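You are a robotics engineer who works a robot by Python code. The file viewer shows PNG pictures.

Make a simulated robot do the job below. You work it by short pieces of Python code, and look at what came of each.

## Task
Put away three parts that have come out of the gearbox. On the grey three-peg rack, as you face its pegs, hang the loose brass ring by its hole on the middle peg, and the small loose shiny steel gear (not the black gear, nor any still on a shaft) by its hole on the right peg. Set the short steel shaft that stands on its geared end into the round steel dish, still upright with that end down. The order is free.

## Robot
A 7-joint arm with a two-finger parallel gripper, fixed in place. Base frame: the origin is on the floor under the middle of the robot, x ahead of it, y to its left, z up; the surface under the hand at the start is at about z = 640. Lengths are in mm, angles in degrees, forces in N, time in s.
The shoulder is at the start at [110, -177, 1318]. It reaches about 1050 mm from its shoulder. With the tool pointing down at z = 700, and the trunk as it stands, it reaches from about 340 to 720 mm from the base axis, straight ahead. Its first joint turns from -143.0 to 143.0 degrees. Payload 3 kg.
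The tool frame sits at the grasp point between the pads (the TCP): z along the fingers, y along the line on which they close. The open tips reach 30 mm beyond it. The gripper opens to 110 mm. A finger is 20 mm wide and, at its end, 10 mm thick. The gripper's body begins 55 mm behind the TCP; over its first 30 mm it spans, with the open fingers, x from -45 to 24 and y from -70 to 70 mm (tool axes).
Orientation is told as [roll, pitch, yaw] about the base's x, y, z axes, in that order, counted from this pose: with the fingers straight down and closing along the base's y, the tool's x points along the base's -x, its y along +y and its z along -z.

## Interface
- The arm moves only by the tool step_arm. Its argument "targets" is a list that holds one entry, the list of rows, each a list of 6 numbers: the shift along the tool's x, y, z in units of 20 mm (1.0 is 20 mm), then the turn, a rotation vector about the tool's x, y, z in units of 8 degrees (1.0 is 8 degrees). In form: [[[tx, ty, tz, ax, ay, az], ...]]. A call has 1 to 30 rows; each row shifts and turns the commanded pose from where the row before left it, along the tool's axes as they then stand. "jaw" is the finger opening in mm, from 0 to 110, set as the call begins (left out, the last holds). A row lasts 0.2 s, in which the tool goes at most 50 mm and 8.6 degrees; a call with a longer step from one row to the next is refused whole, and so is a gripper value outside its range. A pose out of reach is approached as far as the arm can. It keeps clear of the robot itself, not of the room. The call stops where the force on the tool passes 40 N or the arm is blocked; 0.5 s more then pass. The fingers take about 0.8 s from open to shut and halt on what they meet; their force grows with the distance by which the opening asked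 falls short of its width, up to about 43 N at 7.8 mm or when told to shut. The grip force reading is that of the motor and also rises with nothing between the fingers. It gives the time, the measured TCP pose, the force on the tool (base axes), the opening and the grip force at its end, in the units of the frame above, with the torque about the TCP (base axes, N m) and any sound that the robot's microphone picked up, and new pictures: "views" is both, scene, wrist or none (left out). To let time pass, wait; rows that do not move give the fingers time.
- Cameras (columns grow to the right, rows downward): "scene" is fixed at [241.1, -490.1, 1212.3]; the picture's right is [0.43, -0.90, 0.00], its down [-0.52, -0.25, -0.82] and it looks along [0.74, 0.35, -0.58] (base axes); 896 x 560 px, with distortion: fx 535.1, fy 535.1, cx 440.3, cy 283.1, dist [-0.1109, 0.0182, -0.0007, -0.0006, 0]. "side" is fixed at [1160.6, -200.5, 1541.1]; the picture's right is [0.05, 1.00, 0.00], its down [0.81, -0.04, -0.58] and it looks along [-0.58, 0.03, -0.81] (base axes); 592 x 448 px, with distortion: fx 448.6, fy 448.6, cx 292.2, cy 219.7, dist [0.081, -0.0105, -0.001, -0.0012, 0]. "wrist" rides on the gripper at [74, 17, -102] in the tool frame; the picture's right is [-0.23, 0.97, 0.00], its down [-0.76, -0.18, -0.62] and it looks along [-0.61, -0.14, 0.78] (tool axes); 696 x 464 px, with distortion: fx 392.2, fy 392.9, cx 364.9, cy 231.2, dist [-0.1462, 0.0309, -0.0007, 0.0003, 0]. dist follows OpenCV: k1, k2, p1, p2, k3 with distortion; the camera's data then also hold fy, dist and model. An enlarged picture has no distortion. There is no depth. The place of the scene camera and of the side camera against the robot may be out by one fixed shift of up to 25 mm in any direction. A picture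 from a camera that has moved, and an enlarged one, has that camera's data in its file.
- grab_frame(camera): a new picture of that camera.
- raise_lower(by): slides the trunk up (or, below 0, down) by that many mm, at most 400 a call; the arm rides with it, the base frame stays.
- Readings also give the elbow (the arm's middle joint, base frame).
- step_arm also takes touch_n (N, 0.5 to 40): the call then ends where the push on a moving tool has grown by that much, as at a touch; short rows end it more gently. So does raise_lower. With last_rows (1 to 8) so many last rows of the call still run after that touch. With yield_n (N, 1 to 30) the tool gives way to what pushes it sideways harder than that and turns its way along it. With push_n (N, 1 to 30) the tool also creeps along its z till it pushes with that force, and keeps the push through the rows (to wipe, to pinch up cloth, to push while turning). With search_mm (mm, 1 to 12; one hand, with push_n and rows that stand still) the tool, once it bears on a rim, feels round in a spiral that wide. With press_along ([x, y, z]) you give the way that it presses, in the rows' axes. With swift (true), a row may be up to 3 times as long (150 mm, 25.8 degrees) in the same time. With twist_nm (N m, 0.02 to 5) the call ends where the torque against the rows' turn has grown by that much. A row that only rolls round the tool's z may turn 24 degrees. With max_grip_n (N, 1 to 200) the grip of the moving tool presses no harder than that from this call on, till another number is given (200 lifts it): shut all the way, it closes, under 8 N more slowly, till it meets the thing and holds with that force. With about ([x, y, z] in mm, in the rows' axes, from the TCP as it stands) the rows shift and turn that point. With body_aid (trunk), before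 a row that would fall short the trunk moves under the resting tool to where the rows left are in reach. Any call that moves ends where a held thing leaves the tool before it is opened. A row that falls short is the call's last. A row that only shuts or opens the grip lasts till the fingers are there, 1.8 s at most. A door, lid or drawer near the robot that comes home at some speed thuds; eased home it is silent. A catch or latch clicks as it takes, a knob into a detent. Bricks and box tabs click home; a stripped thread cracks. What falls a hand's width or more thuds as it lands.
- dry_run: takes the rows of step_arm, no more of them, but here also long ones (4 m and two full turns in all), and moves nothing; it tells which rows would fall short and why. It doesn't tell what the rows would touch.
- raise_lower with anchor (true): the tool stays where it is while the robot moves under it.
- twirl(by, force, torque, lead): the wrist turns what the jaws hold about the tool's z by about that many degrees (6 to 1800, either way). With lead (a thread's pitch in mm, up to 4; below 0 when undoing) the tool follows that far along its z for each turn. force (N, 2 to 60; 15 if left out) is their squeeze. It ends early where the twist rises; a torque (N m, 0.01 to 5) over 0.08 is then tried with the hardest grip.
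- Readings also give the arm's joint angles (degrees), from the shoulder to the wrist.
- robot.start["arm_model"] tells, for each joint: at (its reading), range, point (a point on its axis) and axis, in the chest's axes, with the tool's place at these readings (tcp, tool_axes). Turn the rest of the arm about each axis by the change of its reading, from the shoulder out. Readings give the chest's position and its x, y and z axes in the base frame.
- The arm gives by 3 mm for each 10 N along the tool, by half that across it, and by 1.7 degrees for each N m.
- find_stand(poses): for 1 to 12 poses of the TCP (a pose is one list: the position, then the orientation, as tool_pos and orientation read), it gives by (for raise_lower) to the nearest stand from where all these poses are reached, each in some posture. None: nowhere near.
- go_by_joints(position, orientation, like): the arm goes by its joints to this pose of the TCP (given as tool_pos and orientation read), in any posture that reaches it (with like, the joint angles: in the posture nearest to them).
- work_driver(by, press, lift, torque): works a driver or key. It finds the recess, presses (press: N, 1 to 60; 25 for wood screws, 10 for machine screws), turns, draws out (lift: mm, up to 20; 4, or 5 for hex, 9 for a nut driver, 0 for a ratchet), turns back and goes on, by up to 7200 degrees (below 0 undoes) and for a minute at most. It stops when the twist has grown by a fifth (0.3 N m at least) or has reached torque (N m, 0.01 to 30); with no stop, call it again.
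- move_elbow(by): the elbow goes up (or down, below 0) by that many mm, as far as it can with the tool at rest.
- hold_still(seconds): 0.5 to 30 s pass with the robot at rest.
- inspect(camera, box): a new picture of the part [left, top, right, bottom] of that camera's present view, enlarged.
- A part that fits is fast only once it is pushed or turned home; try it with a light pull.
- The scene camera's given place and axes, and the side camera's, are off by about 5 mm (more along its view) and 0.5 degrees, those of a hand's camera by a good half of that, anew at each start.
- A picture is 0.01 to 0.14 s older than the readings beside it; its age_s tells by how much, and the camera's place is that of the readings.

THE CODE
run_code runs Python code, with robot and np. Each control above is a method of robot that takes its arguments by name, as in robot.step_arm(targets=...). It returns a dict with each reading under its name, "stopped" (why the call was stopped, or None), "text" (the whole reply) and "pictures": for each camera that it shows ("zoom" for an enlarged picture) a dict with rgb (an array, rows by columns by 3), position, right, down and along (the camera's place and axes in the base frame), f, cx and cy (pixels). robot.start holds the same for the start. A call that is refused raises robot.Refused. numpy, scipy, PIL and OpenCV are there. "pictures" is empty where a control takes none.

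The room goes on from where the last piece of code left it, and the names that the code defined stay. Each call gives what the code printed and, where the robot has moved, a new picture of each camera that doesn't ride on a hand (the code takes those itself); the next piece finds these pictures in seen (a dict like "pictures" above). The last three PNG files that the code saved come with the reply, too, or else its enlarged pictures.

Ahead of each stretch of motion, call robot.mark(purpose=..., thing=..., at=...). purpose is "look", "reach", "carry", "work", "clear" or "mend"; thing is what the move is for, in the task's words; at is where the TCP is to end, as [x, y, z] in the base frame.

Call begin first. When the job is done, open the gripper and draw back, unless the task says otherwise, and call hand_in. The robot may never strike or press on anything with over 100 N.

Request:
begin()

```text
The code runs in /workdir/runs/start0.
time: 0.0
tool_pos: [585.2, 245.8, 990.5]
orientation: [0.1, 0.1, -0.1]
wrist_force: [0.5, -1.2, -0.5]
torque: [0.01, -0.01, -0.01]
opening: 110.3
grip_force: 0.1
joint angles: [-85.9, 34.5, 29.0, 1.9, -11.9, -34.9, 25.6]
elbow: [385.4, 149.9, 1229.9]
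trunk travel left (down, up): [-625.0, 265.0]
chest position: [2.5, 1.0, 1232.7]
chest axes: [[1.0, -0.0002, -0.0015], [0.0002, 1.0, -0.0003], [0.0015, 0.0003, 1.0]]
at 0 s; pictures: scene, side
```

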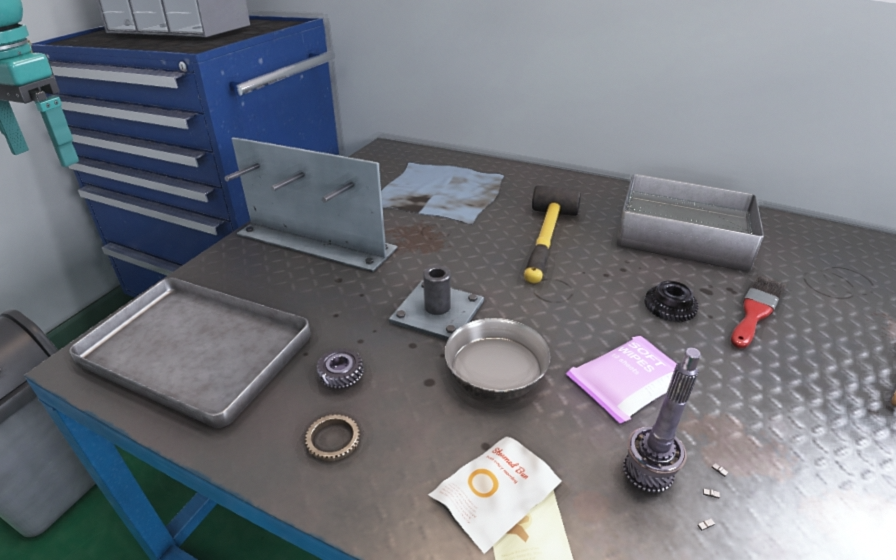

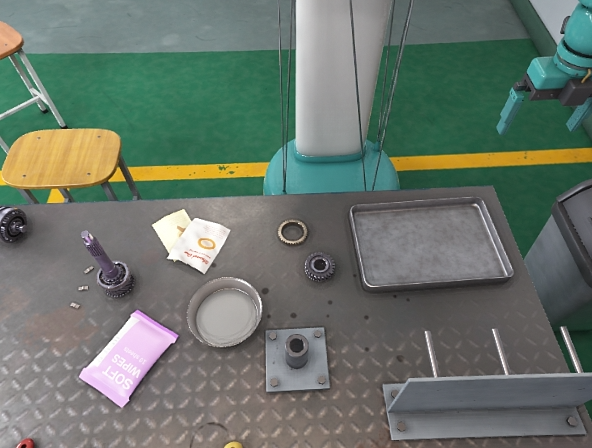

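```python
s=robot.start
for k,v in s.items():
    if k!='pictures': print(k, v)
for k,p in s['pictures'].items():
    print(k,{a:(b if a!='rgb' else b.shape) for a,b in p.items()})
from PIL import Image
z1=robot.inspect(camera='scene',box=[280,330,400,480])
z2=robot.inspect(camera='scene',box=[210,120,410,280])
z3=robot.inspect(camera='scene',box=[590,335,730,505])
print(z1.keys(), {a:(b if a!='rgb' else b.shape) for a,b in z1['pictures']['zoom'].items()})
print(z1['text'])
```

```text
stopped None
text time: 0.0
tool_pos: [585.2, 245.8, 990.5]
orientation: [0.1, 0.1, -0.1]
wrist_force: [0.5, -1.2, -0.5]
torque: [0.01, -0.01, -0.01]
opening: 110.3
grip_force: 0.1
joint angles: [-85.9, 34.5, 29.0, 1.9, -11.9, -34.9, 25.6]
elbow: [385.4, 149.9, 1229.9]
trunk travel left (down, up): [-625.0, 265.0]
chest position: [2.5, 1.0, 1232.7]
chest axes: [[1.0, -0.0002, -0.0015], [0.0002, 1.0, -0.0003], [0.0015, 0.0003, 1.0]]
time 0.0
tool_pos [585.2, 245.8, 990.5]
orientation [0.1, 0.1, -0.1]
wrist_force [0.5, -1.2, -0.5]
torque [0.01, -0.01, -0.01]
opening 110.3
grip_force 0.1
joint angles [-85.9, 34.5, 29.0, 1.9, -11.9, -34.9, 25.6]
elbow [385.4, 149.9, 1229.9]
trunk travel left (down, up) [-625.0, 265.0]
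chest position [2.5, 1.0, 1232.7]
chest axes [[1.0, -0.0002, -0.0015], [0.0002, 1.0, -0.0003], [0.0015, 0.0003, 1.0]]
arm_model {'at': [-85.92, 34.54, 29.01, 1.92, -11.93, -34.89, 25.57], 'range': [[-141.0, 141.0], [-24.0, 37.0], [-36.0, 36.0], [-17.0, 37.0], [-164.0, 164.0], [-39.0, 39.0], [-172.0, 172.0]], 'point': [[108.0, -177.6, 85.2], [115.2, -80.0, -76.7], [155.2, 36.1, -47.8], [384.5, 150.8, -2.2], [441.3, 178.0, 14.4], [581.7, 245.1, -46.3], [581.9, 245.2, -106.3]], 'axis': [[0.0015, 0.0003, -1.0], [2.9924, -0.2137, 0.0044], [0.0365, 0.4707, -1.9435], [1.8792, -3.4398, -0.7978], [0.8722, 0.4173, 0.2551], [1.2945, -2.7063, 0.0015], [0.0018, 0.0003, -1.0]], 'slides': [False, False, False, False, False, False, False], 'tcp': [582.1, 245.2, -241.3], 'tool_axes': [[-1.0, 0.0001, -0.0018], [0.0001, 1.0, 0.0003], [0.0018, 0.0003, -1.0]]}
scene {'position': array([ 241.1, -490.1, 1212.3]), 'right': array([ 0.4275, -0.904 ,  0.    ]), 'down': array([-0.5201, -0.246 , -0.8179]), 'along': array([ 0.7394,  0.3497, -0.5754]), 'f': 535.1, 'cx': 440.3, 'cy': 283.1, 'fy': 535.1, 'dist': array([-0.1109,  0.0182, -0.0007, -0.0006,  0.    ]), 'model': 'radial', 'age_s': 0.067, 'rgb': (560, 896, 3)}
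wrist {'position': array([ 511.7,  264.7, 1092. ]), 'right': array([ 2.291e-01,  9.734e-01, -1.000e-04]), 'down': array([ 0.7627, -0.1795,  0.6214]), 'along': array([ 0.6048, -0.1425, -0.7835]), 'f': 392.2, 'cx': 364.9, 'cy': 231.2, 'fy': 392.9, 'dist': array([-0.1462,  0.0309, -0.0007,  0.0003,  0.    ]), 'model': 'radial', 'age_s': 0.029, 'rgb': (464, 696, 3)}
side {'position': array([1160.6, -200.5, 1541.1]), 'right': array([0.0471, 0.9989, 0.    ]), 'down': array([ 0.813 , -0.0383, -0.581 ]), 'along': array([-0.5804,  0.0274, -0.8139]), 'f': 448.6, 'cx': 292.2, 'cy': 219.7, 'fy': 448.6, 'dist': array([ 0.081 , -0.0105, -0.001 , -0.0012,  0.    ]), 'model': 'radial', 'age_s': 0.126, 'rgb': (448, 592, 3)}
dict_keys(['stopped', 'text', '3.63 times; it has an f, cx and cy of its own', 'pictures']) {'position': array([ 241.1, -490.1, 1212.3]), 'right': array([ 0.4275, -0.904 ,  0.    ]), 'down': array([-0.5201, -0.246 , -0.8179]), 'along': array([ 0.7394,  0.3497, -0.5754]), 'f': 1942.5, 'cx': 819.7, 'cy': -170.6, 'age_s': 0.067, 'rgb': (563, 896, 3)}
3.63 times; it has an f, cx and cy of its own
at 0 s; pictures: 002_zoom.png, 003_zoom.png, 004_zoom.png
```

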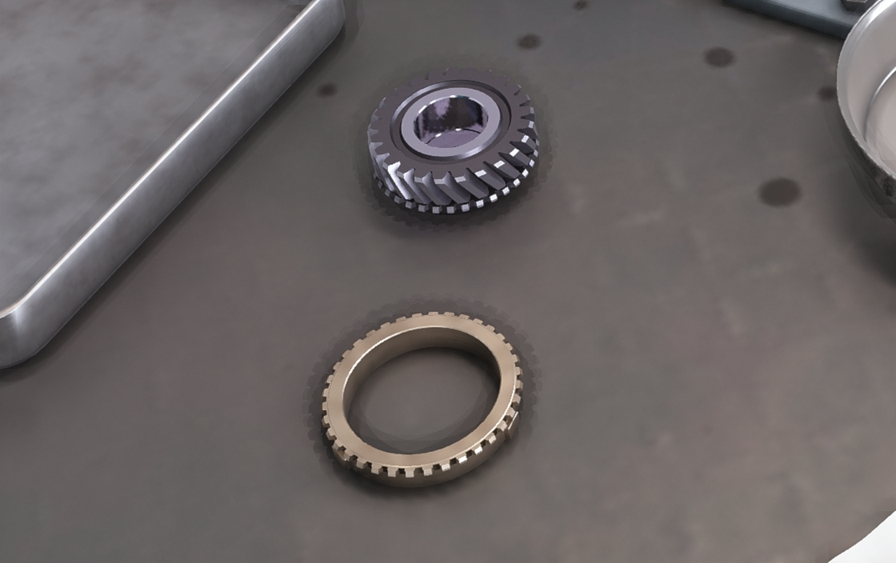

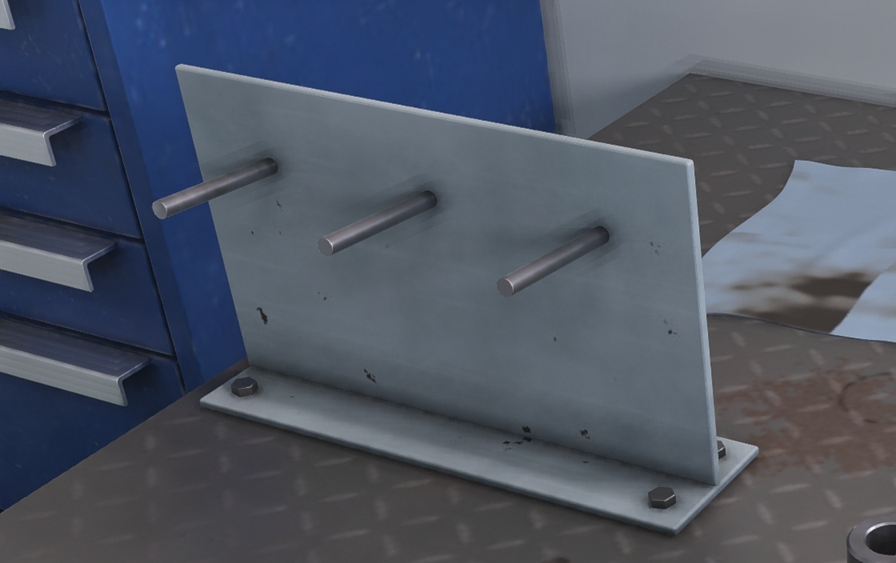

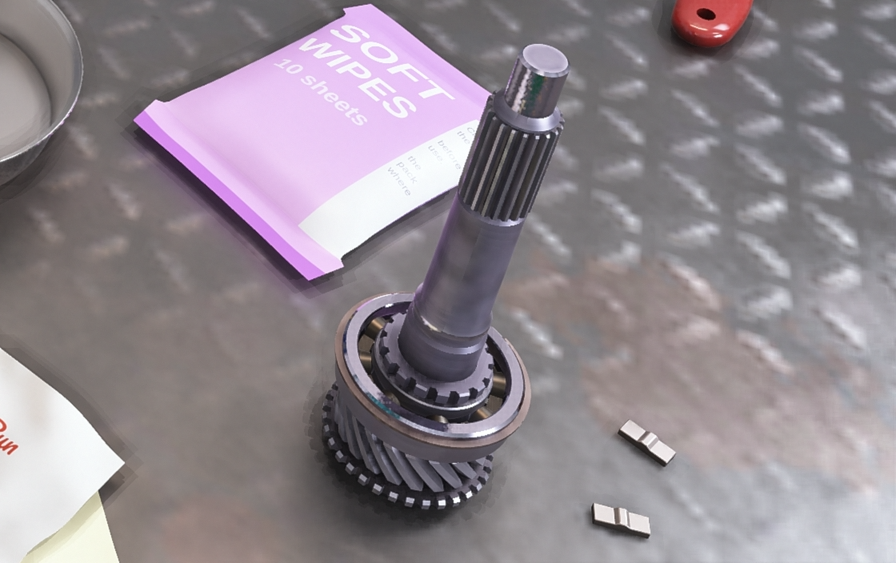

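```python
Image.fromarray(s['pictures']['wrist']['rgb']).save('w0.png')
Z={}
Z['sc_parts']=z1['pictures']['zoom'];Z['sc_rack']=z2['pictures']['zoom'];Z['sc_shaft']=z3['pictures']['zoom']
Z['si_parts']=robot.inspect(camera='side',box=[255,210,355,290])['pictures']['zoom']
Z['si_rack']=robot.inspect(camera='side',box=[375,305,592,448])['pictures']['zoom']
Image.fromarray(Z['si_parts']['rgb']).save('a.png')
Image.fromarray(Z['si_rack']['rgb']).save('b.png')
print(Z['si_parts']['rgb'].shape,Z['si_rack']['rgb'].shape)
```

```text
(450, 592, 3) (450, 592, 3)
at 0 s; pictures: w0.png, a.png, b.png
```

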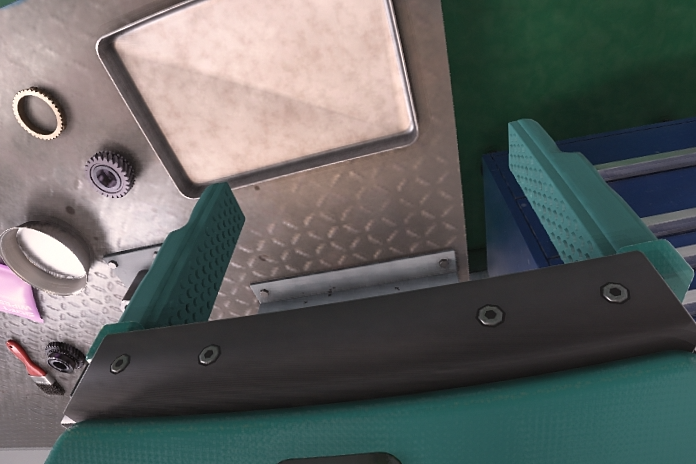

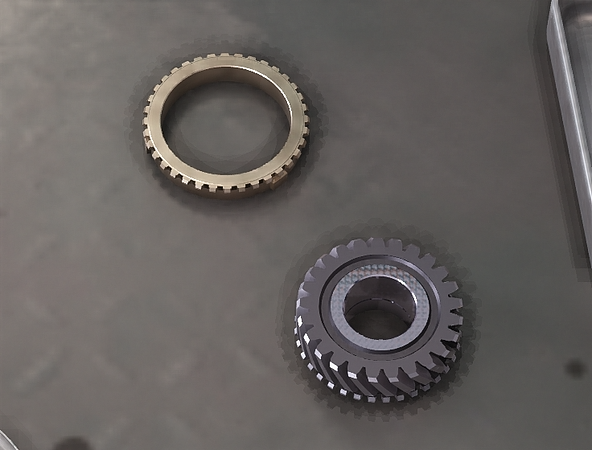

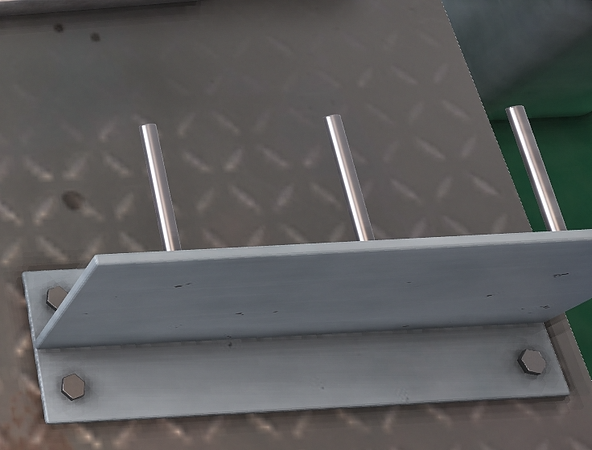

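```python
import cv2
from PIL import ImageDraw
def Kd(p):
    K=np.array([[p['f'],0,p['cx']],[0,p.get('fy',p['f']),p['cy']],[0,0,1.]])
    d=np.array(p['dist'],float) if 'dist' in p else np.zeros(5)
    return K,d
def Rc(p): return np.array([p['right'],p['down'],p['along']],float)
def ray(p,u,v):
    K,d=Kd(p)
    x=cv2.undistortPointsIter(np.array([[[u,v]]],float),K,d,None,None,(3,100,1e-9))[0,0]
    r=Rc(p).T@np.array([x[0],x[1],1.]); return np.array(p['position'],float),r/np.linalg.norm(r)
def proj(p,P):
    P=np.atleast_2d(np.array(P,float)); K,d=Kd(p)
    c=(P-p['position'])@Rc(p).T
    return cv2.projectPoints(c,np.zeros(3),np.zeros(3),K,d)[0][:,0]
def atz(p,u,v,z):
    o,r=ray(p,u,v); return o+r*(z-o[2])/r[2]
def tri(*obs):
    A=np.zeros((3,3));b=np.zeros(3);R=[]
    for p,u,v in obs:
        o,r=ray(p,u,v);M=np.eye(3)-np.outer(r,r);A+=M;b+=M@o;R.append((o,M))
    X=np.linalg.solve(A,b); return X.round(1),[round(float(np.linalg.norm(M@(X-o))),1) for o,M in R]
def zoom(cam,box,name=None):
    p=robot.inspect(camera=cam,box=box)['pictures']['zoom']
    if name: Z[name]=p; Image.fromarray(p['rgb']).save(name+'.png')
    return p
print('ring',tri((Z['sc_parts'],422,393),(Z['si_parts'],226,120)))
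print('gear',tri((Z['sc_parts'],451,122),(Z['si_parts'],380,303)))
print('pegR',tri((Z['sc_rack'],505,287),(Z['si_rack'],149,126)))
print('pegM',tri((Z['sc_rack'],325,246),(Z['si_rack'],334,117)))
print('pegL',tri((Z['sc_rack'],160,209),(Z['si_rack'],515,108)))
print('corner top',tri((Z['sc_rack'],691,161),(Z['si_rack'],96,258)))
print('base corner',tri((Z['sc_rack'],677,527),(Z['si_rack'],23,272)))
print('base corner back',tri((Z['sc_rack'],758,448),(Z['si_rack'],46,421)))
zoom('wrist',[0,70,160,210],'w_parts');zoom('wrist',[235,225,475,330],'w_rack');zoom('wrist',[0,205,160,320],'w_dish')
```

```text
ring (array([ 574.9, -175.8,  669.3]), [4.5, 4.5])
gear (array([ 675.8, -121.3,  687.9]), [4.9, 4.9])
pegR (array([886.5,  34.8, 816.4]), [4.3, 4.3])
pegM (array([886.7, 146. , 816.5]), [4.8, 4.8])
pegL (array([886.4, 256.1, 816.4]), [4.9, 4.9])
corner top (array([972.8, -22.6, 858.6]), [3.7, 3.7])
base corner (array([927.3, -24.2, 668.1]), [5.3, 5.3])
base corner back (array([1018.4,  -24. ,  667.5]), [4.7, 4.7])
at 0 s; pictures: w_parts.png, w_rack.png, w_dish.png
```

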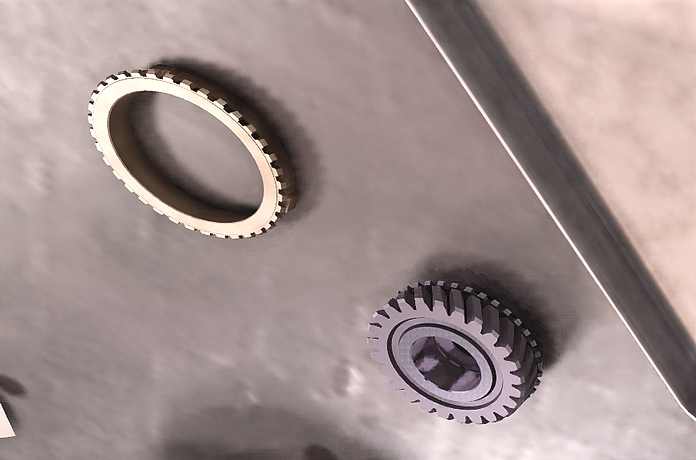

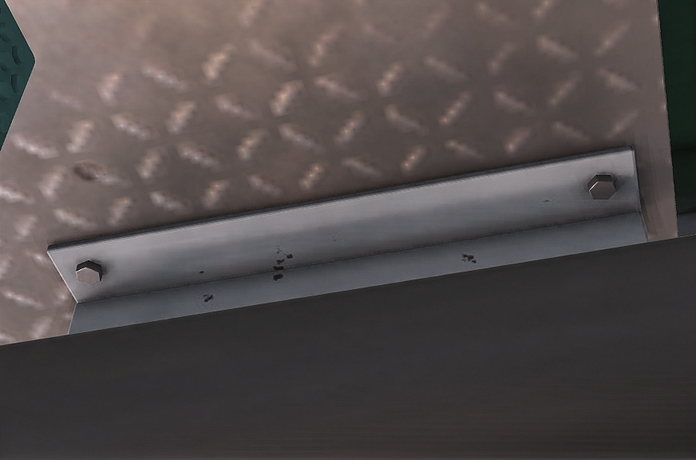

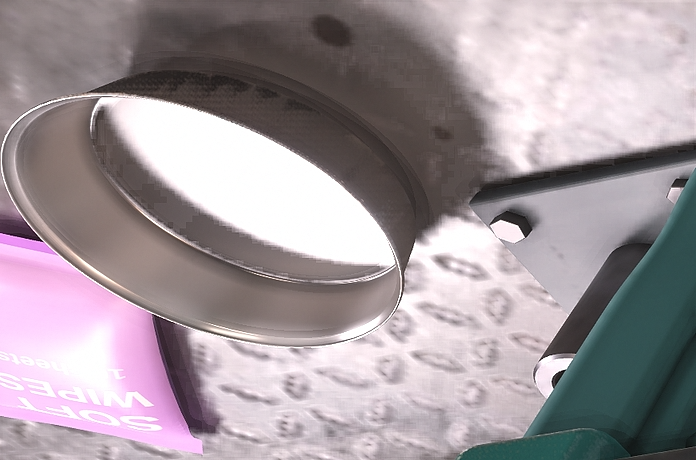

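```python
zoom('scene',[0,70,130,180],'sc_hand');zoom('side',[480,50,592,145],'si_hand');zoom('side',[175,265,345,405],'si_dish')
from scipy.spatial.transform import Rotation as Rot
R0=np.diag([-1.,1,-1])
def Rtool(o): return Rot.from_euler('xyz',o,degrees=True).as_matrix()@R0
Rt=Rtool(s['orientation']);T=np.array(s['tool_pos'])
for n in ['sc_hand','si_hand']:
    for sy in(-1,1):
        print(n,sy,proj(Z[n],[T+Rt@np.array([x,sy*y,30]) for x in(-10,10) for y in(55,65)]).round(0).tolist())
```

```text
sc_hand -1 [[531.0, 503.0], [555.0, 510.0], [458.0, 530.0], [483.0, 536.0]]
sc_hand 1 [[282.0, 439.0], [260.0, 433.0], [208.0, 462.0], [187.0, 456.0]]
si_hand -1 [[134.0, 432.0], [108.0, 433.0], [118.0, 395.0], [92.0, 396.0]]
si_hand 1 [[422.0, 422.0], [448.0, 422.0], [402.0, 385.0], [428.0, 384.0]]
at 0 s; pictures: sc_hand.png, si_hand.png, si_dish.png
```

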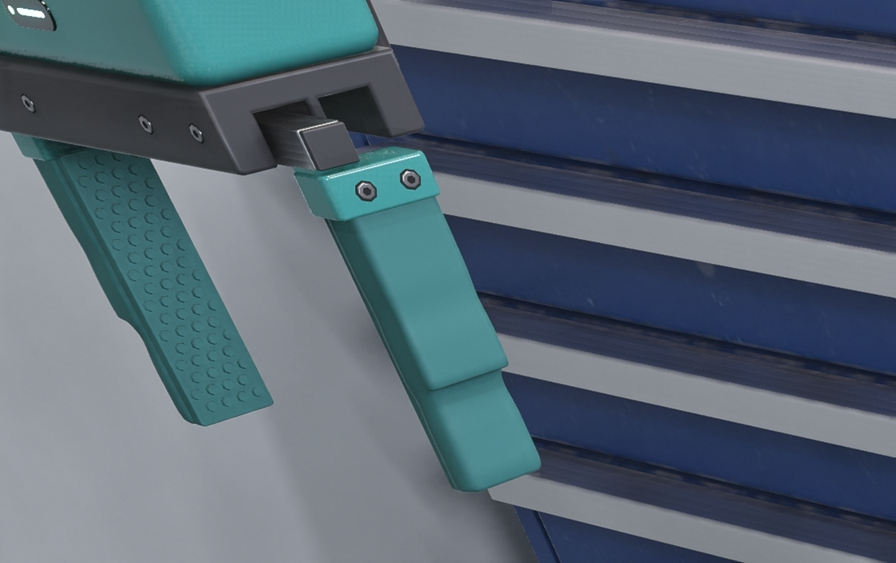

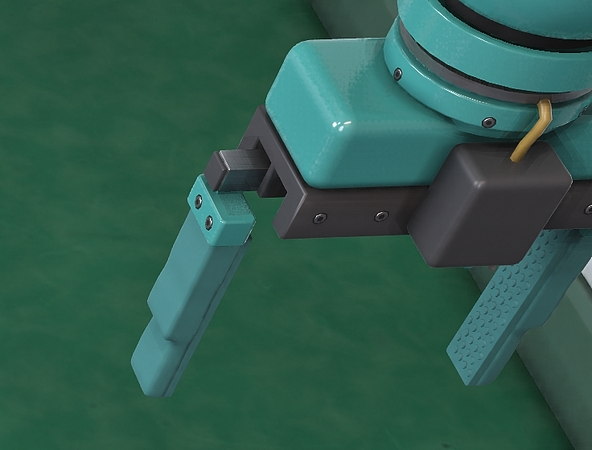

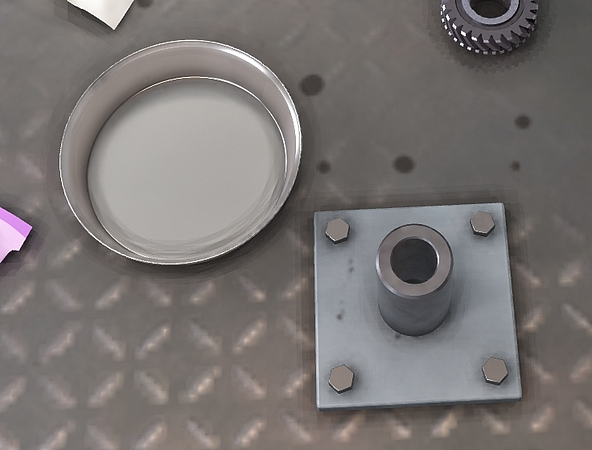

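```python
zoom('scene',[375,255,560,410],'sc_dish');zoom('wrist',[150,100,600,300],'w_fing');zoom('side',[55,215,160,315],'si_shaft')
```

```text
at 0 s; pictures: sc_dish.png, w_fing.png, si_shaft.png
```

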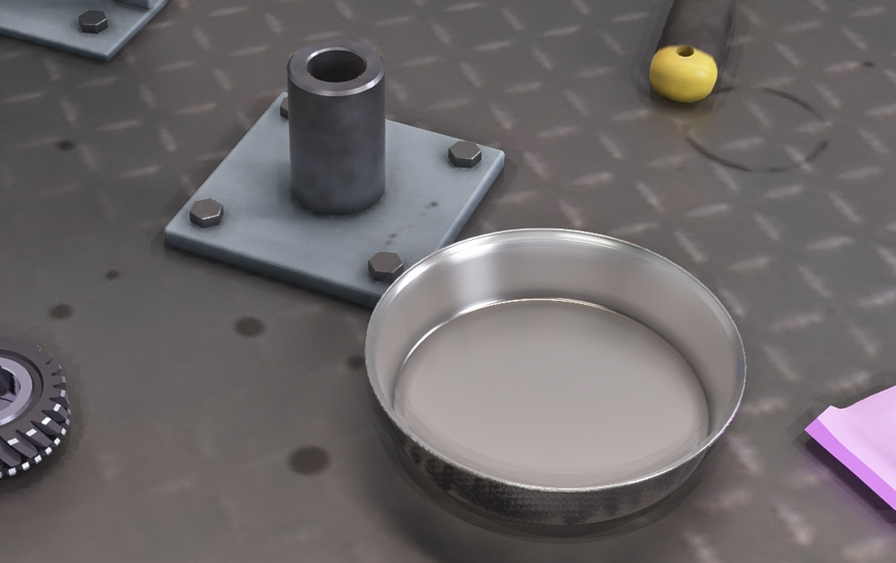

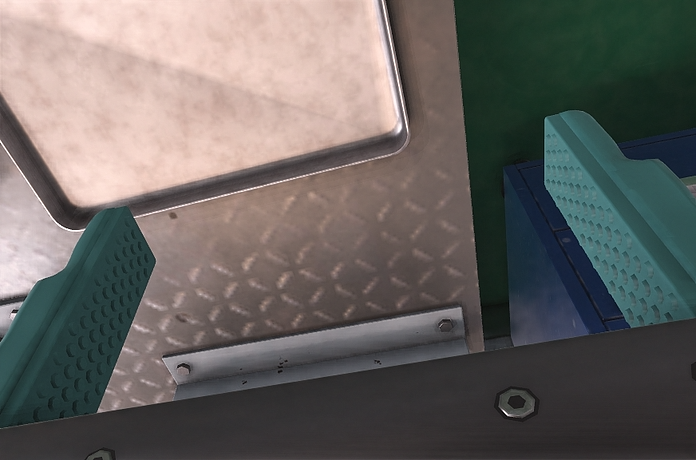

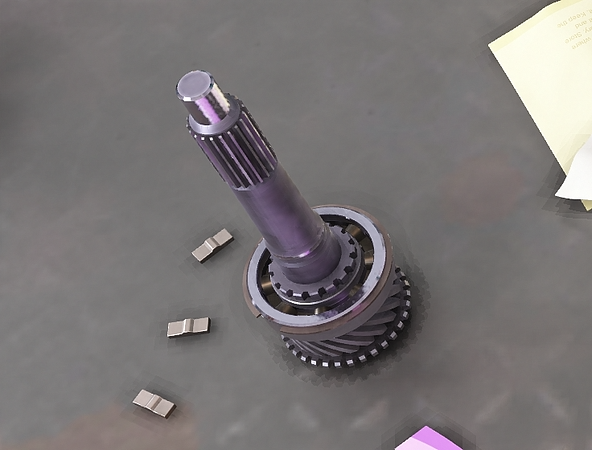

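```python
from scipy.optimize import least_squares
CAM={'sc':0,'si':1,'w':2}
def camof(n): return CAM[n.split('_')[0]]
def adj(p,c,x):
    q=dict(p); d=x[3+6*c:9+6*c]; R=Rc(p)
    R2=Rot.from_rotvec(np.radians(d[3:])).as_matrix()@R
    q['position']=np.array(p['position'],float)+R.T@d[:3]+(x[:3] if c<2 else 0)
    q['right'],q['down'],q['along']=R2
    return q
OBS={
'ring':[('sc_parts',423,391),('si_parts',226.5,120),('w_parts',185.5,156.5)],
'gear':[('sc_parts',450.5,122),('si_parts',380,308),('w_parts',446,364)],
'rbFR':[('sc_rack',661,495),('w_rack',89,274)],
'rbFL':[('sc_rack',244,384),('w_rack',602,189)],
'rcFR':[('sc_rack',677,527),('si_rack',23,272),('w_rack',48,247)],
'rcFL':[('sc_rack',200,402),('w_rack',634,150)],
'rcBR':[('sc_rack',758,448),('si_rack',46,421)],
'rtop':[('sc_rack',691,161),('si_rack',96,258)],
'pb1':[('sc_dish',385,263),('si_dish',337,229),('w_dish',508,230)],
'pb2':[('sc_dish',206,209),('si_dish',483,222)],
'pb3':[('sc_dish',464,151),('si_dish',341,377)],
'bush':[('sc_dish',336,66),('si_dish',414,260)],
'oA':[('sc_dish',308,460),('si_dish',311,85),('w_dish',331,31)],
'oB':[('sc_dish',248,326),('si_dish',403,164)],
'oC':[('sc_dish',61,311),('si_dish',522,121)],
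'oD':[('sc_dish',112,274),('si_dish',515,166)],
'oE':[('sc_dish',356,362),('si_dish',324,167),('w_dish',442,133)],
'oF':[('sc_dish',66,145),('si_rack',71,200),('w_rack',86,170)],
'k1':[('sc_shaft',646,441),('si_shaft',153,403)],
'k2':[('sc_shaft',621,517),('si_shaft',188,326)],
'shaft':[('sc_shaft',545,58),('si_shaft',195,84)],
'pegR':[('sc_rack',505,287),('si_rack',149,126)],
'pegM':[('sc_rack',325,246),('si_rack',334,117)],
'pegL':[('sc_rack',160,209),('si_rack',515,108)],
}
def TP(x,y,z,T=T,Rt=Rt): return T+Rt@np.array([x,y,z])
KNOWN=[(TP(-10,55.1,30),'sc_hand',272,404),(TP(10,55.1,30),'sc_hand',204,425),
(TP(-10,55.1,30),'si_hand',466,386),(TP(10,55.1,30),'si_hand',446,349),(TP(-10,-55.1,30),'si_hand',169,396),
(TP(10,55.1,30),'w_fing',545,118),(TP(-10,55.1,30),'w_fing',545,184),(TP(10,-55.1,30),'w_fing',128,207),(TP(-10,-55.1,30),'w_fing',156,261)]
def solve(OBS,KNOWN,x0=None):
    names=list(OBS)
    def res(x):
        r=list(x[:3]/13)
        for c in range(3):
            d=x[3+6*c:9+6*c]; k=1 if c<2 else .6
            r+=list(d[:3]/(np.array([2.5,2.5,4])*k))+list(d[3:]/(.3*k))
        A={}
        def g(n):
            if n not in A: A[n]=adj(Z[n],camof(n),x)
            return A[n]
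        for i,n in enumerate(names):
            P=x[22+3*i:25+3*i]
            for pn,u,v in OBS[n]: r+=list((proj(g(pn),P)[0]-[u,v])/1.5)
            if n[0]=='o': r.append((P[2]-x[21])/.5)
        for P,pn,u,v in KNOWN: r+=list((proj(g(pn),P)[0]-[u,v])/3)
        r.append((x[21]-640)/5)
        return np.array(r)
    xi=np.r_[np.zeros(21),640,np.concatenate([tri(*[(Z[a],u,v) for a,u,v in OBS[n]])[0] for n in names])]
    f=least_squares(res,xi,loss='soft_l1',f_scale=2)
    sd=np.sqrt(np.diag(np.linalg.inv(f.jac.T@f.jac)))
    return f.x,{n:f.x[22+3*i:25+3*i] for i,n in enumerate(names)},{n:sd[22+3*i:25+3*i] for i,n in enumerate(names)},f
X,PT,SD,f=solve(OBS,KNOWN)
np.set_printoptions(suppress=True,precision=2,linewidth=150)
print(X[:3],X[3:21].reshape(3,6),X[21],f.cost)
def C(n): return adj(Z[n],camof(n),X)
for n in PT: print(n,PT[n].round(1),SD[n].round(1),[(proj(C(a),PT[n])[0]-[u,v]).round(1).tolist() for a,u,v in OBS[n]])
for P,a,u,v in KNOWN: print(a,(proj(C(a),P)[0]-[u,v]).round(1))
```

```text
[ -1.48  -9.21 -12.33] [[-0.32 -0.25 -2.76  0.23  0.39 -0.45]
 [-0.28  1.33  1.46  0.14 -0.01 -0.22]
 [-2.46 -1.21 -0.9   0.41 -0.17 -0.1 ]] 642.4037700494501 184.25767382022428
ring [ 572.2 -181.6  652. ] [1.4 2.2 2. ] [[-0.8, -0.2], [-1.3, 0.0], [0.4, 0.1]]
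gear [ 674.5 -126.6  669.2] [1.4 2.  2. ] [[0.4, -0.3], [-0.0, -0.3], [0.2, -0.4]]
rbFR [943.6  -9.7 654.7] [2.2 1.8 2.4] [[-0.1, 0.1], [0.0, 0.2]]
rbFL [943.5 287.1 655.7] [2.3 1.5 2.3] [[-0.1, 0.2], [0.0, 0.2]]
rcFR [925.6 -29.2 648.3] [2.1 1.8 2.5] [[-1.8, 2.6], [-0.2, 0.7], [-0.4, 3.5]]
rcFL [925.4 307.3 648.4] [2.2 1.5 2.4] [[0.3, -0.6], [-0.0, -0.6]]
rcBR [1017.3  -29.7  649.1] [2.4 2.  2.7] [[0.2, 0.1], [0.2, -0.1]]
rtop [971.7 -29.2 842.4] [2.  1.8 1.8] [[-0.0, -0.0], [-0.0, 0.0]]
pb1 [ 824.2 -233.5  658.2] [1.9 2.5 2.3] [[0.6, -0.3], [0.1, -0.7], [0.4, -0.4]]
pb2 [ 824.7 -143.6  657.9] [1.9 2.2 2.3] [[-0.2, -0.0], [-0.2, 0.1]]
pb3 [ 913.8 -233.4  658.1] [2.2 2.6 2.5] [[0.2, 0.0], [0.2, -0.1]]
bush [ 869.3 -188.9  721.5] [2.  2.4 2.1] [[0.2, 0.0], [0.3, -0.1]]
oA [ 717.7 -248.4  642.5] [1.7 2.5 2.2] [[0.9, 0.1], [0.5, -0.8], [0.6, -0.4]]
oB [ 777.5 -189.8  642.5] [1.8 2.3 2.2] [[0.6, 0.6], [1.1, 0.1]]
oC [ 751.8 -110.8  642.6] [1.7 2.  2.2] [[0.1, 0.6], [0.4, 0.5]]
oD [ 782.6 -118.2  642.5] [1.8 2.1 2.2] [[0.3, 0.6], [0.6, 0.2]]
oE [ 776.7 -241.4  642.5] [1.8 2.5 2.2] [[0.1, 0.3], [-0.2, -0.1], [0.3, 0.0]]
oF [877.   11.9 641.7] [2.  1.9 2.3] [[-77.5, -49.2], [-3.0, 1.4], [-2.4, 0.2]]
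k1 [ 729.  -644.   644.1] [2.5 4.2 2.9] [[0.6, -0.1], [0.8, 0.0]]
k2 [ 689.7 -636.2  644.8] [2.5 4.2 2.8] [[0.0, -0.0], [0.0, 0.0]]
shaft [ 687.3 -560.   844.9] [2.3 3.8 2.2] [[-0.3, 0.1], [-0.4, -0.0]]
pegR [885.1  28.8 800.3] [1.7 1.6 1.7] [[-0.1, -0.0], [-0.1, 0.1]]
pegM [885.4 140.5 800.6] [1.7 1.3 1.7] [[-0.2, -0.1], [-0.1, 0.1]]
pegL [885.1 251.2 800.7] [1.7 1.3 1.7] [[0.4, 0.2], [0.3, -0.4]]
sc_hand [ 4.2 -1.4]
sc_hand [-1.2  0.8]
si_hand [-0.5 -0.2]
si_hand [-1.5 -0.6]
si_hand [3.5 0.9]
w_fing [ 0.5 -3.1]
w_fing [0.1 1.8]
w_fing [-3.2 -2.7]
w_fing [-0.3  0.9]
at 0 s; pictures: none, as the robot has not moved
```

```python
OBS['oF']=OBS['oF'][1:]; OBS.pop('rcFR')
X,PT,SD,f=solve(OBS,KNOWN)
print(X[:3],X[3:21].reshape(3,6),X[21],f.cost)
for n in ['ring','gear','shaft','pegR','pegM','pegL','rtop','rcFL','rcBR','bush']: print(n,PT[n].round(1))
def circ(c,r,n=[0,0,1],N=120):
    n=np.array(n,float);n/=np.linalg.norm(n);a=np.cross(n,[0,1,0.]) if abs(n[1])<.9 else np.cross(n,[1,0,0.]);a/=np.linalg.norm(a);b=np.cross(n,a)
    t=np.linspace(0,2*np.pi,N);return np.array(c)+r*(np.outer(np.cos(t),a)+np.outer(np.sin(t),b))
def overlay(p,curves,fn,k=1.5):
    im=Image.fromarray(p['rgb']);im=im.resize((int(im.width*k),int(im.height*k)),Image.BICUBIC);d=ImageDraw.Draw(im)
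    cols=['red','lime','cyan','yellow','magenta','orange','white']
    for i,c in enumerate(curves):
        uv=(proj(p,c)+.5)*k-.5
        for u,v in uv: d.ellipse([u-.7,v-.7,u+.7,v+.7],fill=cols[i%7])
    im.save(fn)
def rad(n,c,pts): return [round(float(np.linalg.norm(atz(C(n),u,v,c[2])-c)),1) for u,v in pts]
print('ring in',rad('sc_parts',PT['ring'],[(344,405),(502,378)]),rad('si_parts',PT['ring'],[(161,120),(292,120)]))
print('ring out',rad('sc_parts',PT['ring'],[(321,410),(523,378)]),rad('si_parts',PT['ring'],[(143,120),(310,120)]))
print('gear in',rad('sc_parts',PT['gear'],[(414,124),(487,119)]),rad('si_parts',PT['gear'],[(343,308),(417,308)]))
print('gear out',rad('sc_parts',PT['gear'],[(368,130),(537,120)]),rad('si_parts',PT['gear'],[(297,308),(463,308)]))
# dish rim
def fitcirc(obs,x0,n=[0,0,1]):
    def res(x):
        r=[]
        for p,pts in obs:
            uv=proj(p,circ(x[:3],x[3],n,1500))
            for q in pts: 
                i=np.argmin(np.linalg.norm(uv[:-1]-q,axis=1));t=uv[i+1]-uv[i];t/=np.linalg.norm(t);e=q-uv[i];r.append(t[0]*e[1]-t[1]*e[0])
        return np.array(r)
    f=least_squares(res,x0,diff_step=1e-4);return f.x.round(1),f.fun.round(1)
print('dish rim',fitcirc([(C('sc_dish'),[(365,355),(550,229),(746,368),(560,492),(420,447),(690,457),(690,275),(420,262)]),(C('si_dish'),[(59,165),(190,40),(302,140),(175,265),(100,240),(265,67),(100,78)])],[740,-330,680,80]))
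print('dish floor',fitcirc([(C('sc_dish'),[(394,400),(550,298),(710,410),(440,326),(660,338)]),(C('si_dish'),[(88,175),(190,77),(287,160),(120,106),(260,103)])],[740,-330,645,65]))
print('peg bases',[ (lambda o,r:(o+r*(PT[n][1]-o[1])/r[1]).round(1))(*ray(C('sc_rack'),u,v)) for n,u,v in [('pegR',603,235),('pegM',431,199),('pegL',271,166)]])
print('peg dia',16/Z['sc_rack']['f']*np.linalg.norm(PT['pegR']-C('sc_rack')['position']),15/Z['si_rack']['f']*np.dot(PT['pegR']-C('si_rack')['position'],C('si_rack')['along']))
g=PT['gear'];r=PT['ring'];tz=X[21]
cv=[circ(r,25.8),circ(r,33),circ([r[0],r[1],tz],31),circ(g,14),circ(g,32),circ([g[0],g[1],tz],30)]
overlay(C('sc_parts'),cv,'a.png');overlay(C('si_parts'),cv,'b.png',2);overlay(C('w_parts'),cv,'c.png',2)
```

```text
[ -1.19  -7.25 -11.18] [[-0.65 -0.71 -3.77  0.34  0.25 -0.37]
 [-0.51  1.82  2.38  0.08  0.1  -0.29]
 [-2.25 -0.94 -1.33  0.34 -0.11 -0.01]] 643.735088227553 12.469604508258431
ring [ 571.8 -181.8  653.2]
gear [ 674.  -126.9  670.2]
shaft [ 687.  -559.6  846.7]
pegR [884.7  28.5 800.7]
pegM [885.  140.1 800.8]
pegL [884.8 250.7 800.7]
rtop [971.2 -29.4 842.9]
rcFL [925.8 307.2 647.2]
rcBR [1016.7  -30.4  649.7]
bush [ 868.8 -189.1  722.5]
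ring in [26.7, 27.6] [26.8, 27.7]
ring out [34.6, 34.9] [34.3, 35.2]
gear in [14.3, 14.1] [14.4, 14.3]
gear out [32.0, 33.7] [32.2, 32.2]
dish rim (array([ 776.2, -327.9,  684.2,   74.5]), array([-0.6,  1.2,  0.9,  1.4,  1.6, -1.8,  0.9, -0.6,  1. ,  0.3,  0.2,  0. , -2. , -1.3, -1.4]))
dish floor (array([ 776.8, -328.2,  654.8,   63.2]), array([-0.3,  1.4,  1.3, -0.2, -1.7, -1.4,  0.5,  0.6,  0.5, -0.8]))
peg bases [array([970.7,  28.5, 791.8]), array([970.7, 140.1, 791.8]), array([968.9, 250.7, 792.5])]
peg dia 8.118883022922658 8.947431118469998
at 0 s; pictures: a.png, b.png, c.png
```

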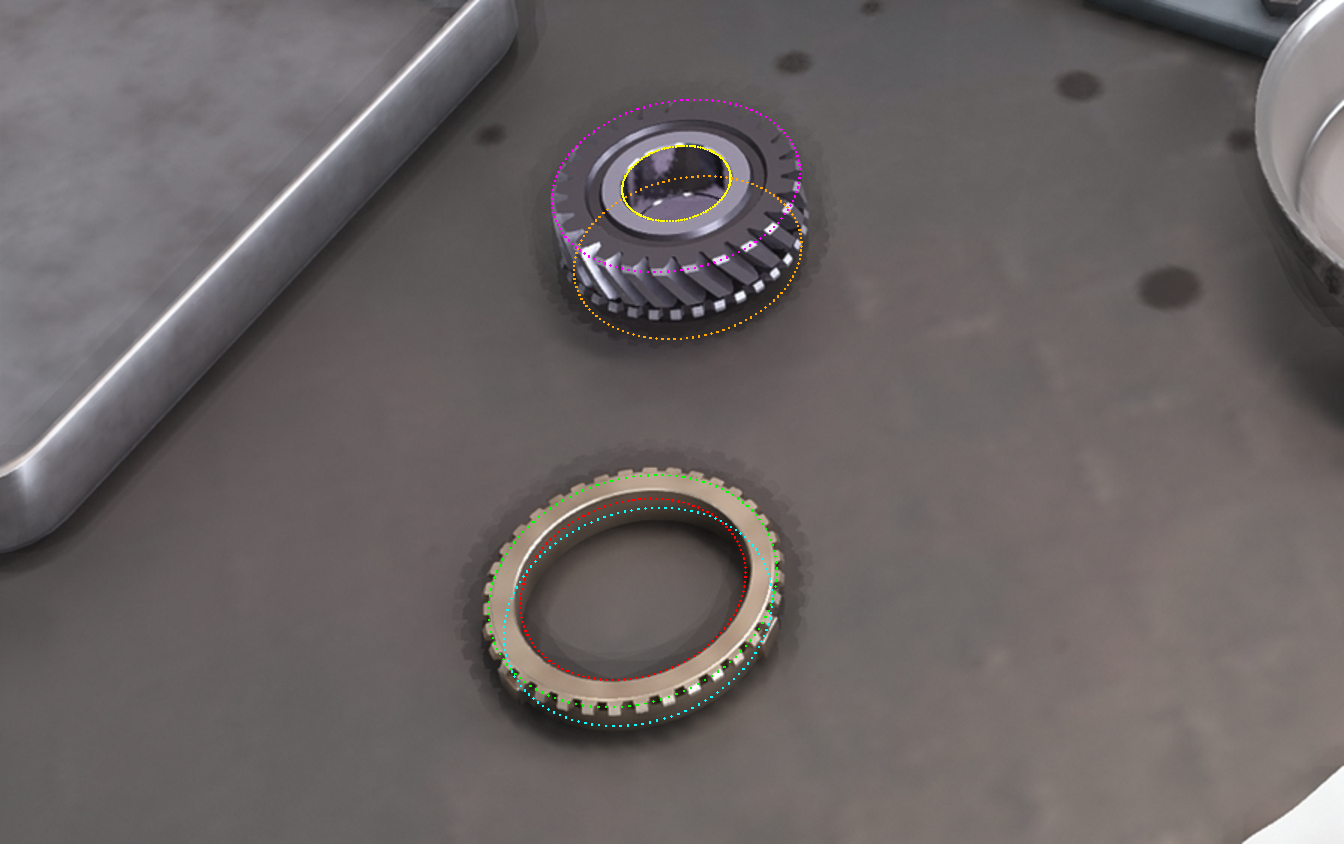

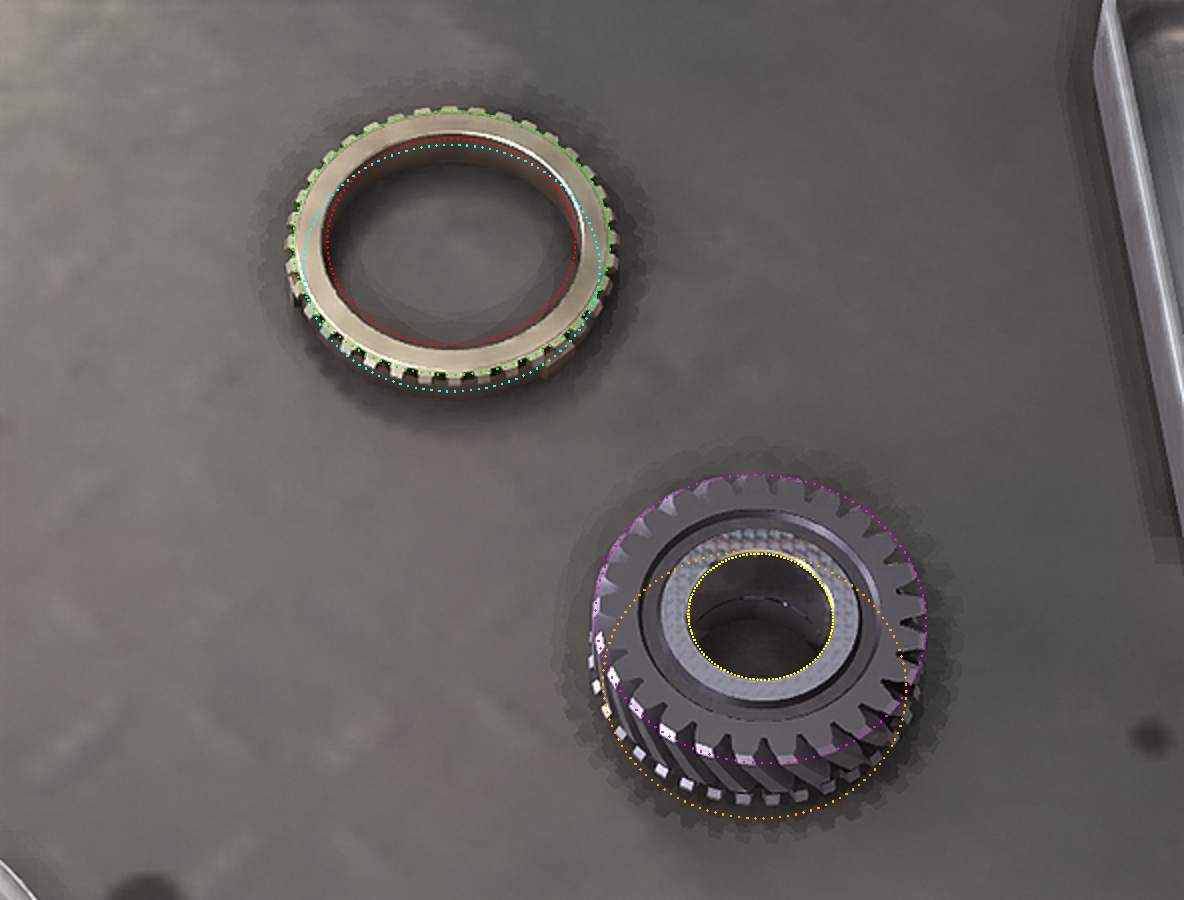

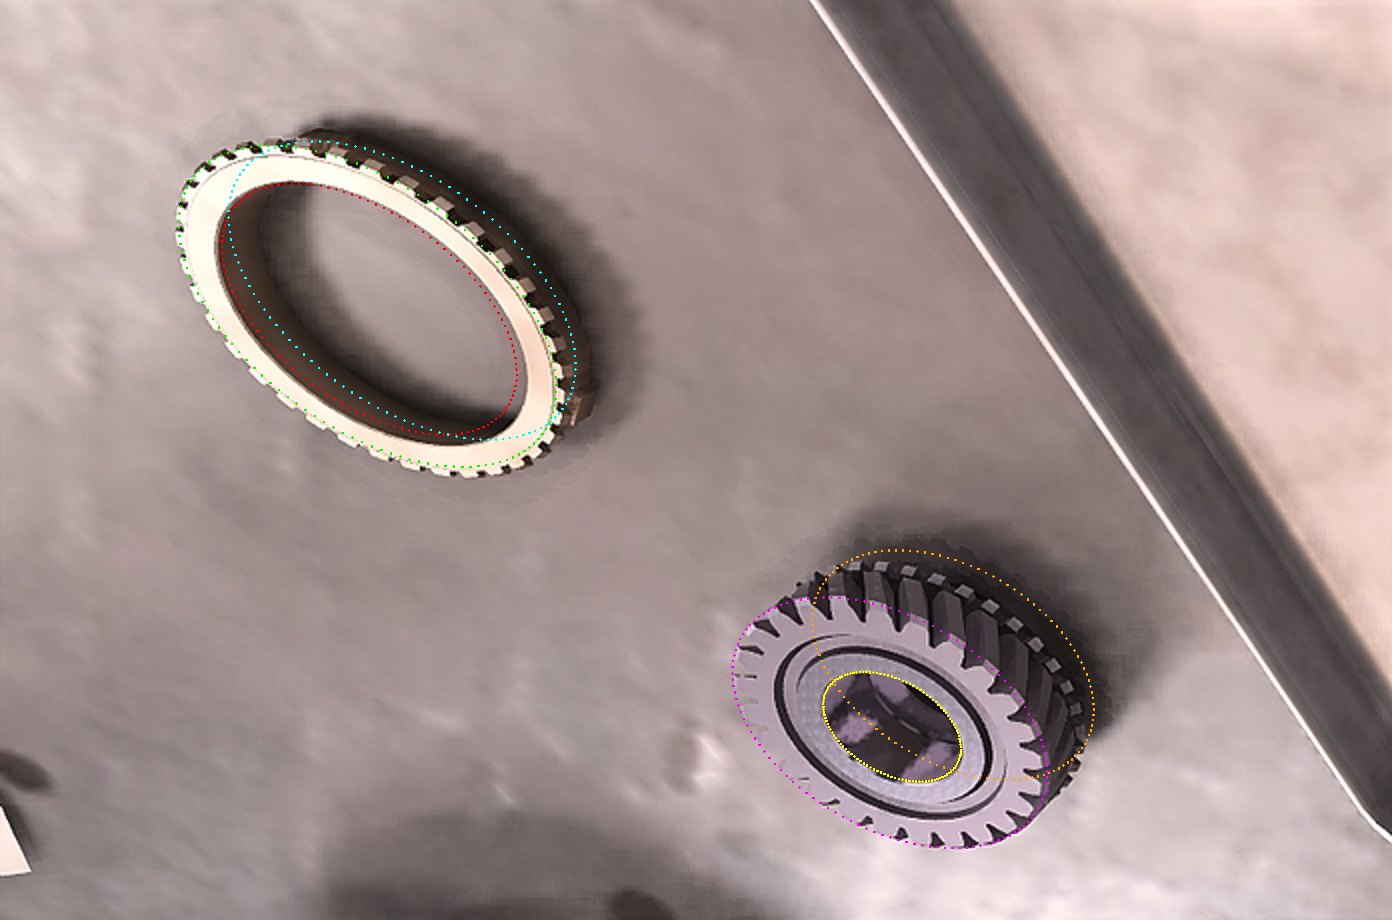

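```python
sh=PT['shaft']
cv=[circ([sh[0],sh[1],z],r) for z,r in [(sh[2],7.5),(sh[2]-22,12.5),(sh[2]-65,12.5),(700,36),(tz+8,35),(tz,28)]]
overlay(C('sc_shaft'),cv,'a.png');overlay(C('si_shaft'),cv,'b.png',2)
zoom('scene',[435,310,560,410],'sc_dish2')
P={'ring':[572,-182,676,0,0,0],'gear':[674,-127,677,0,0,0],'pegM':[920,140,780,0,-84,0],'pegR':[920,28,795,0,-84,0],'preM':[830,140,800,0,-84,0],'shaft':[687,-560,815,0,0,0],'shaftup':[687,-560,900,0,0,0],'dish':[776,-328,825,0,0,0],'dishup':[776,-328,890,0,0,0]}
print(Rtool([0,-84,0]))
for k,v in P.items(): print(k,robot.find_stand(poses=[v])['text'])
print(robot.find_stand(poses=list(P.values())))
```

```text
[[-0.1   0.    0.99]
 [ 0.    1.    0.  ]
 [-0.99  0.   -0.1 ]]
ring by: 0.0
gear by: -100.0
pegM by: -500.0
pegR by: -300.0
preM by: -200.0
shaft by: -200.0
shaftup by: -100.0
dish by: -200.0
dishup by: -200.0
{'stopped': None, 'text': 'by: None', 'by': None, 'pictures': {}}
at 0 s; pictures: scene, side, a.png, b.png, sc_dish2.png
```

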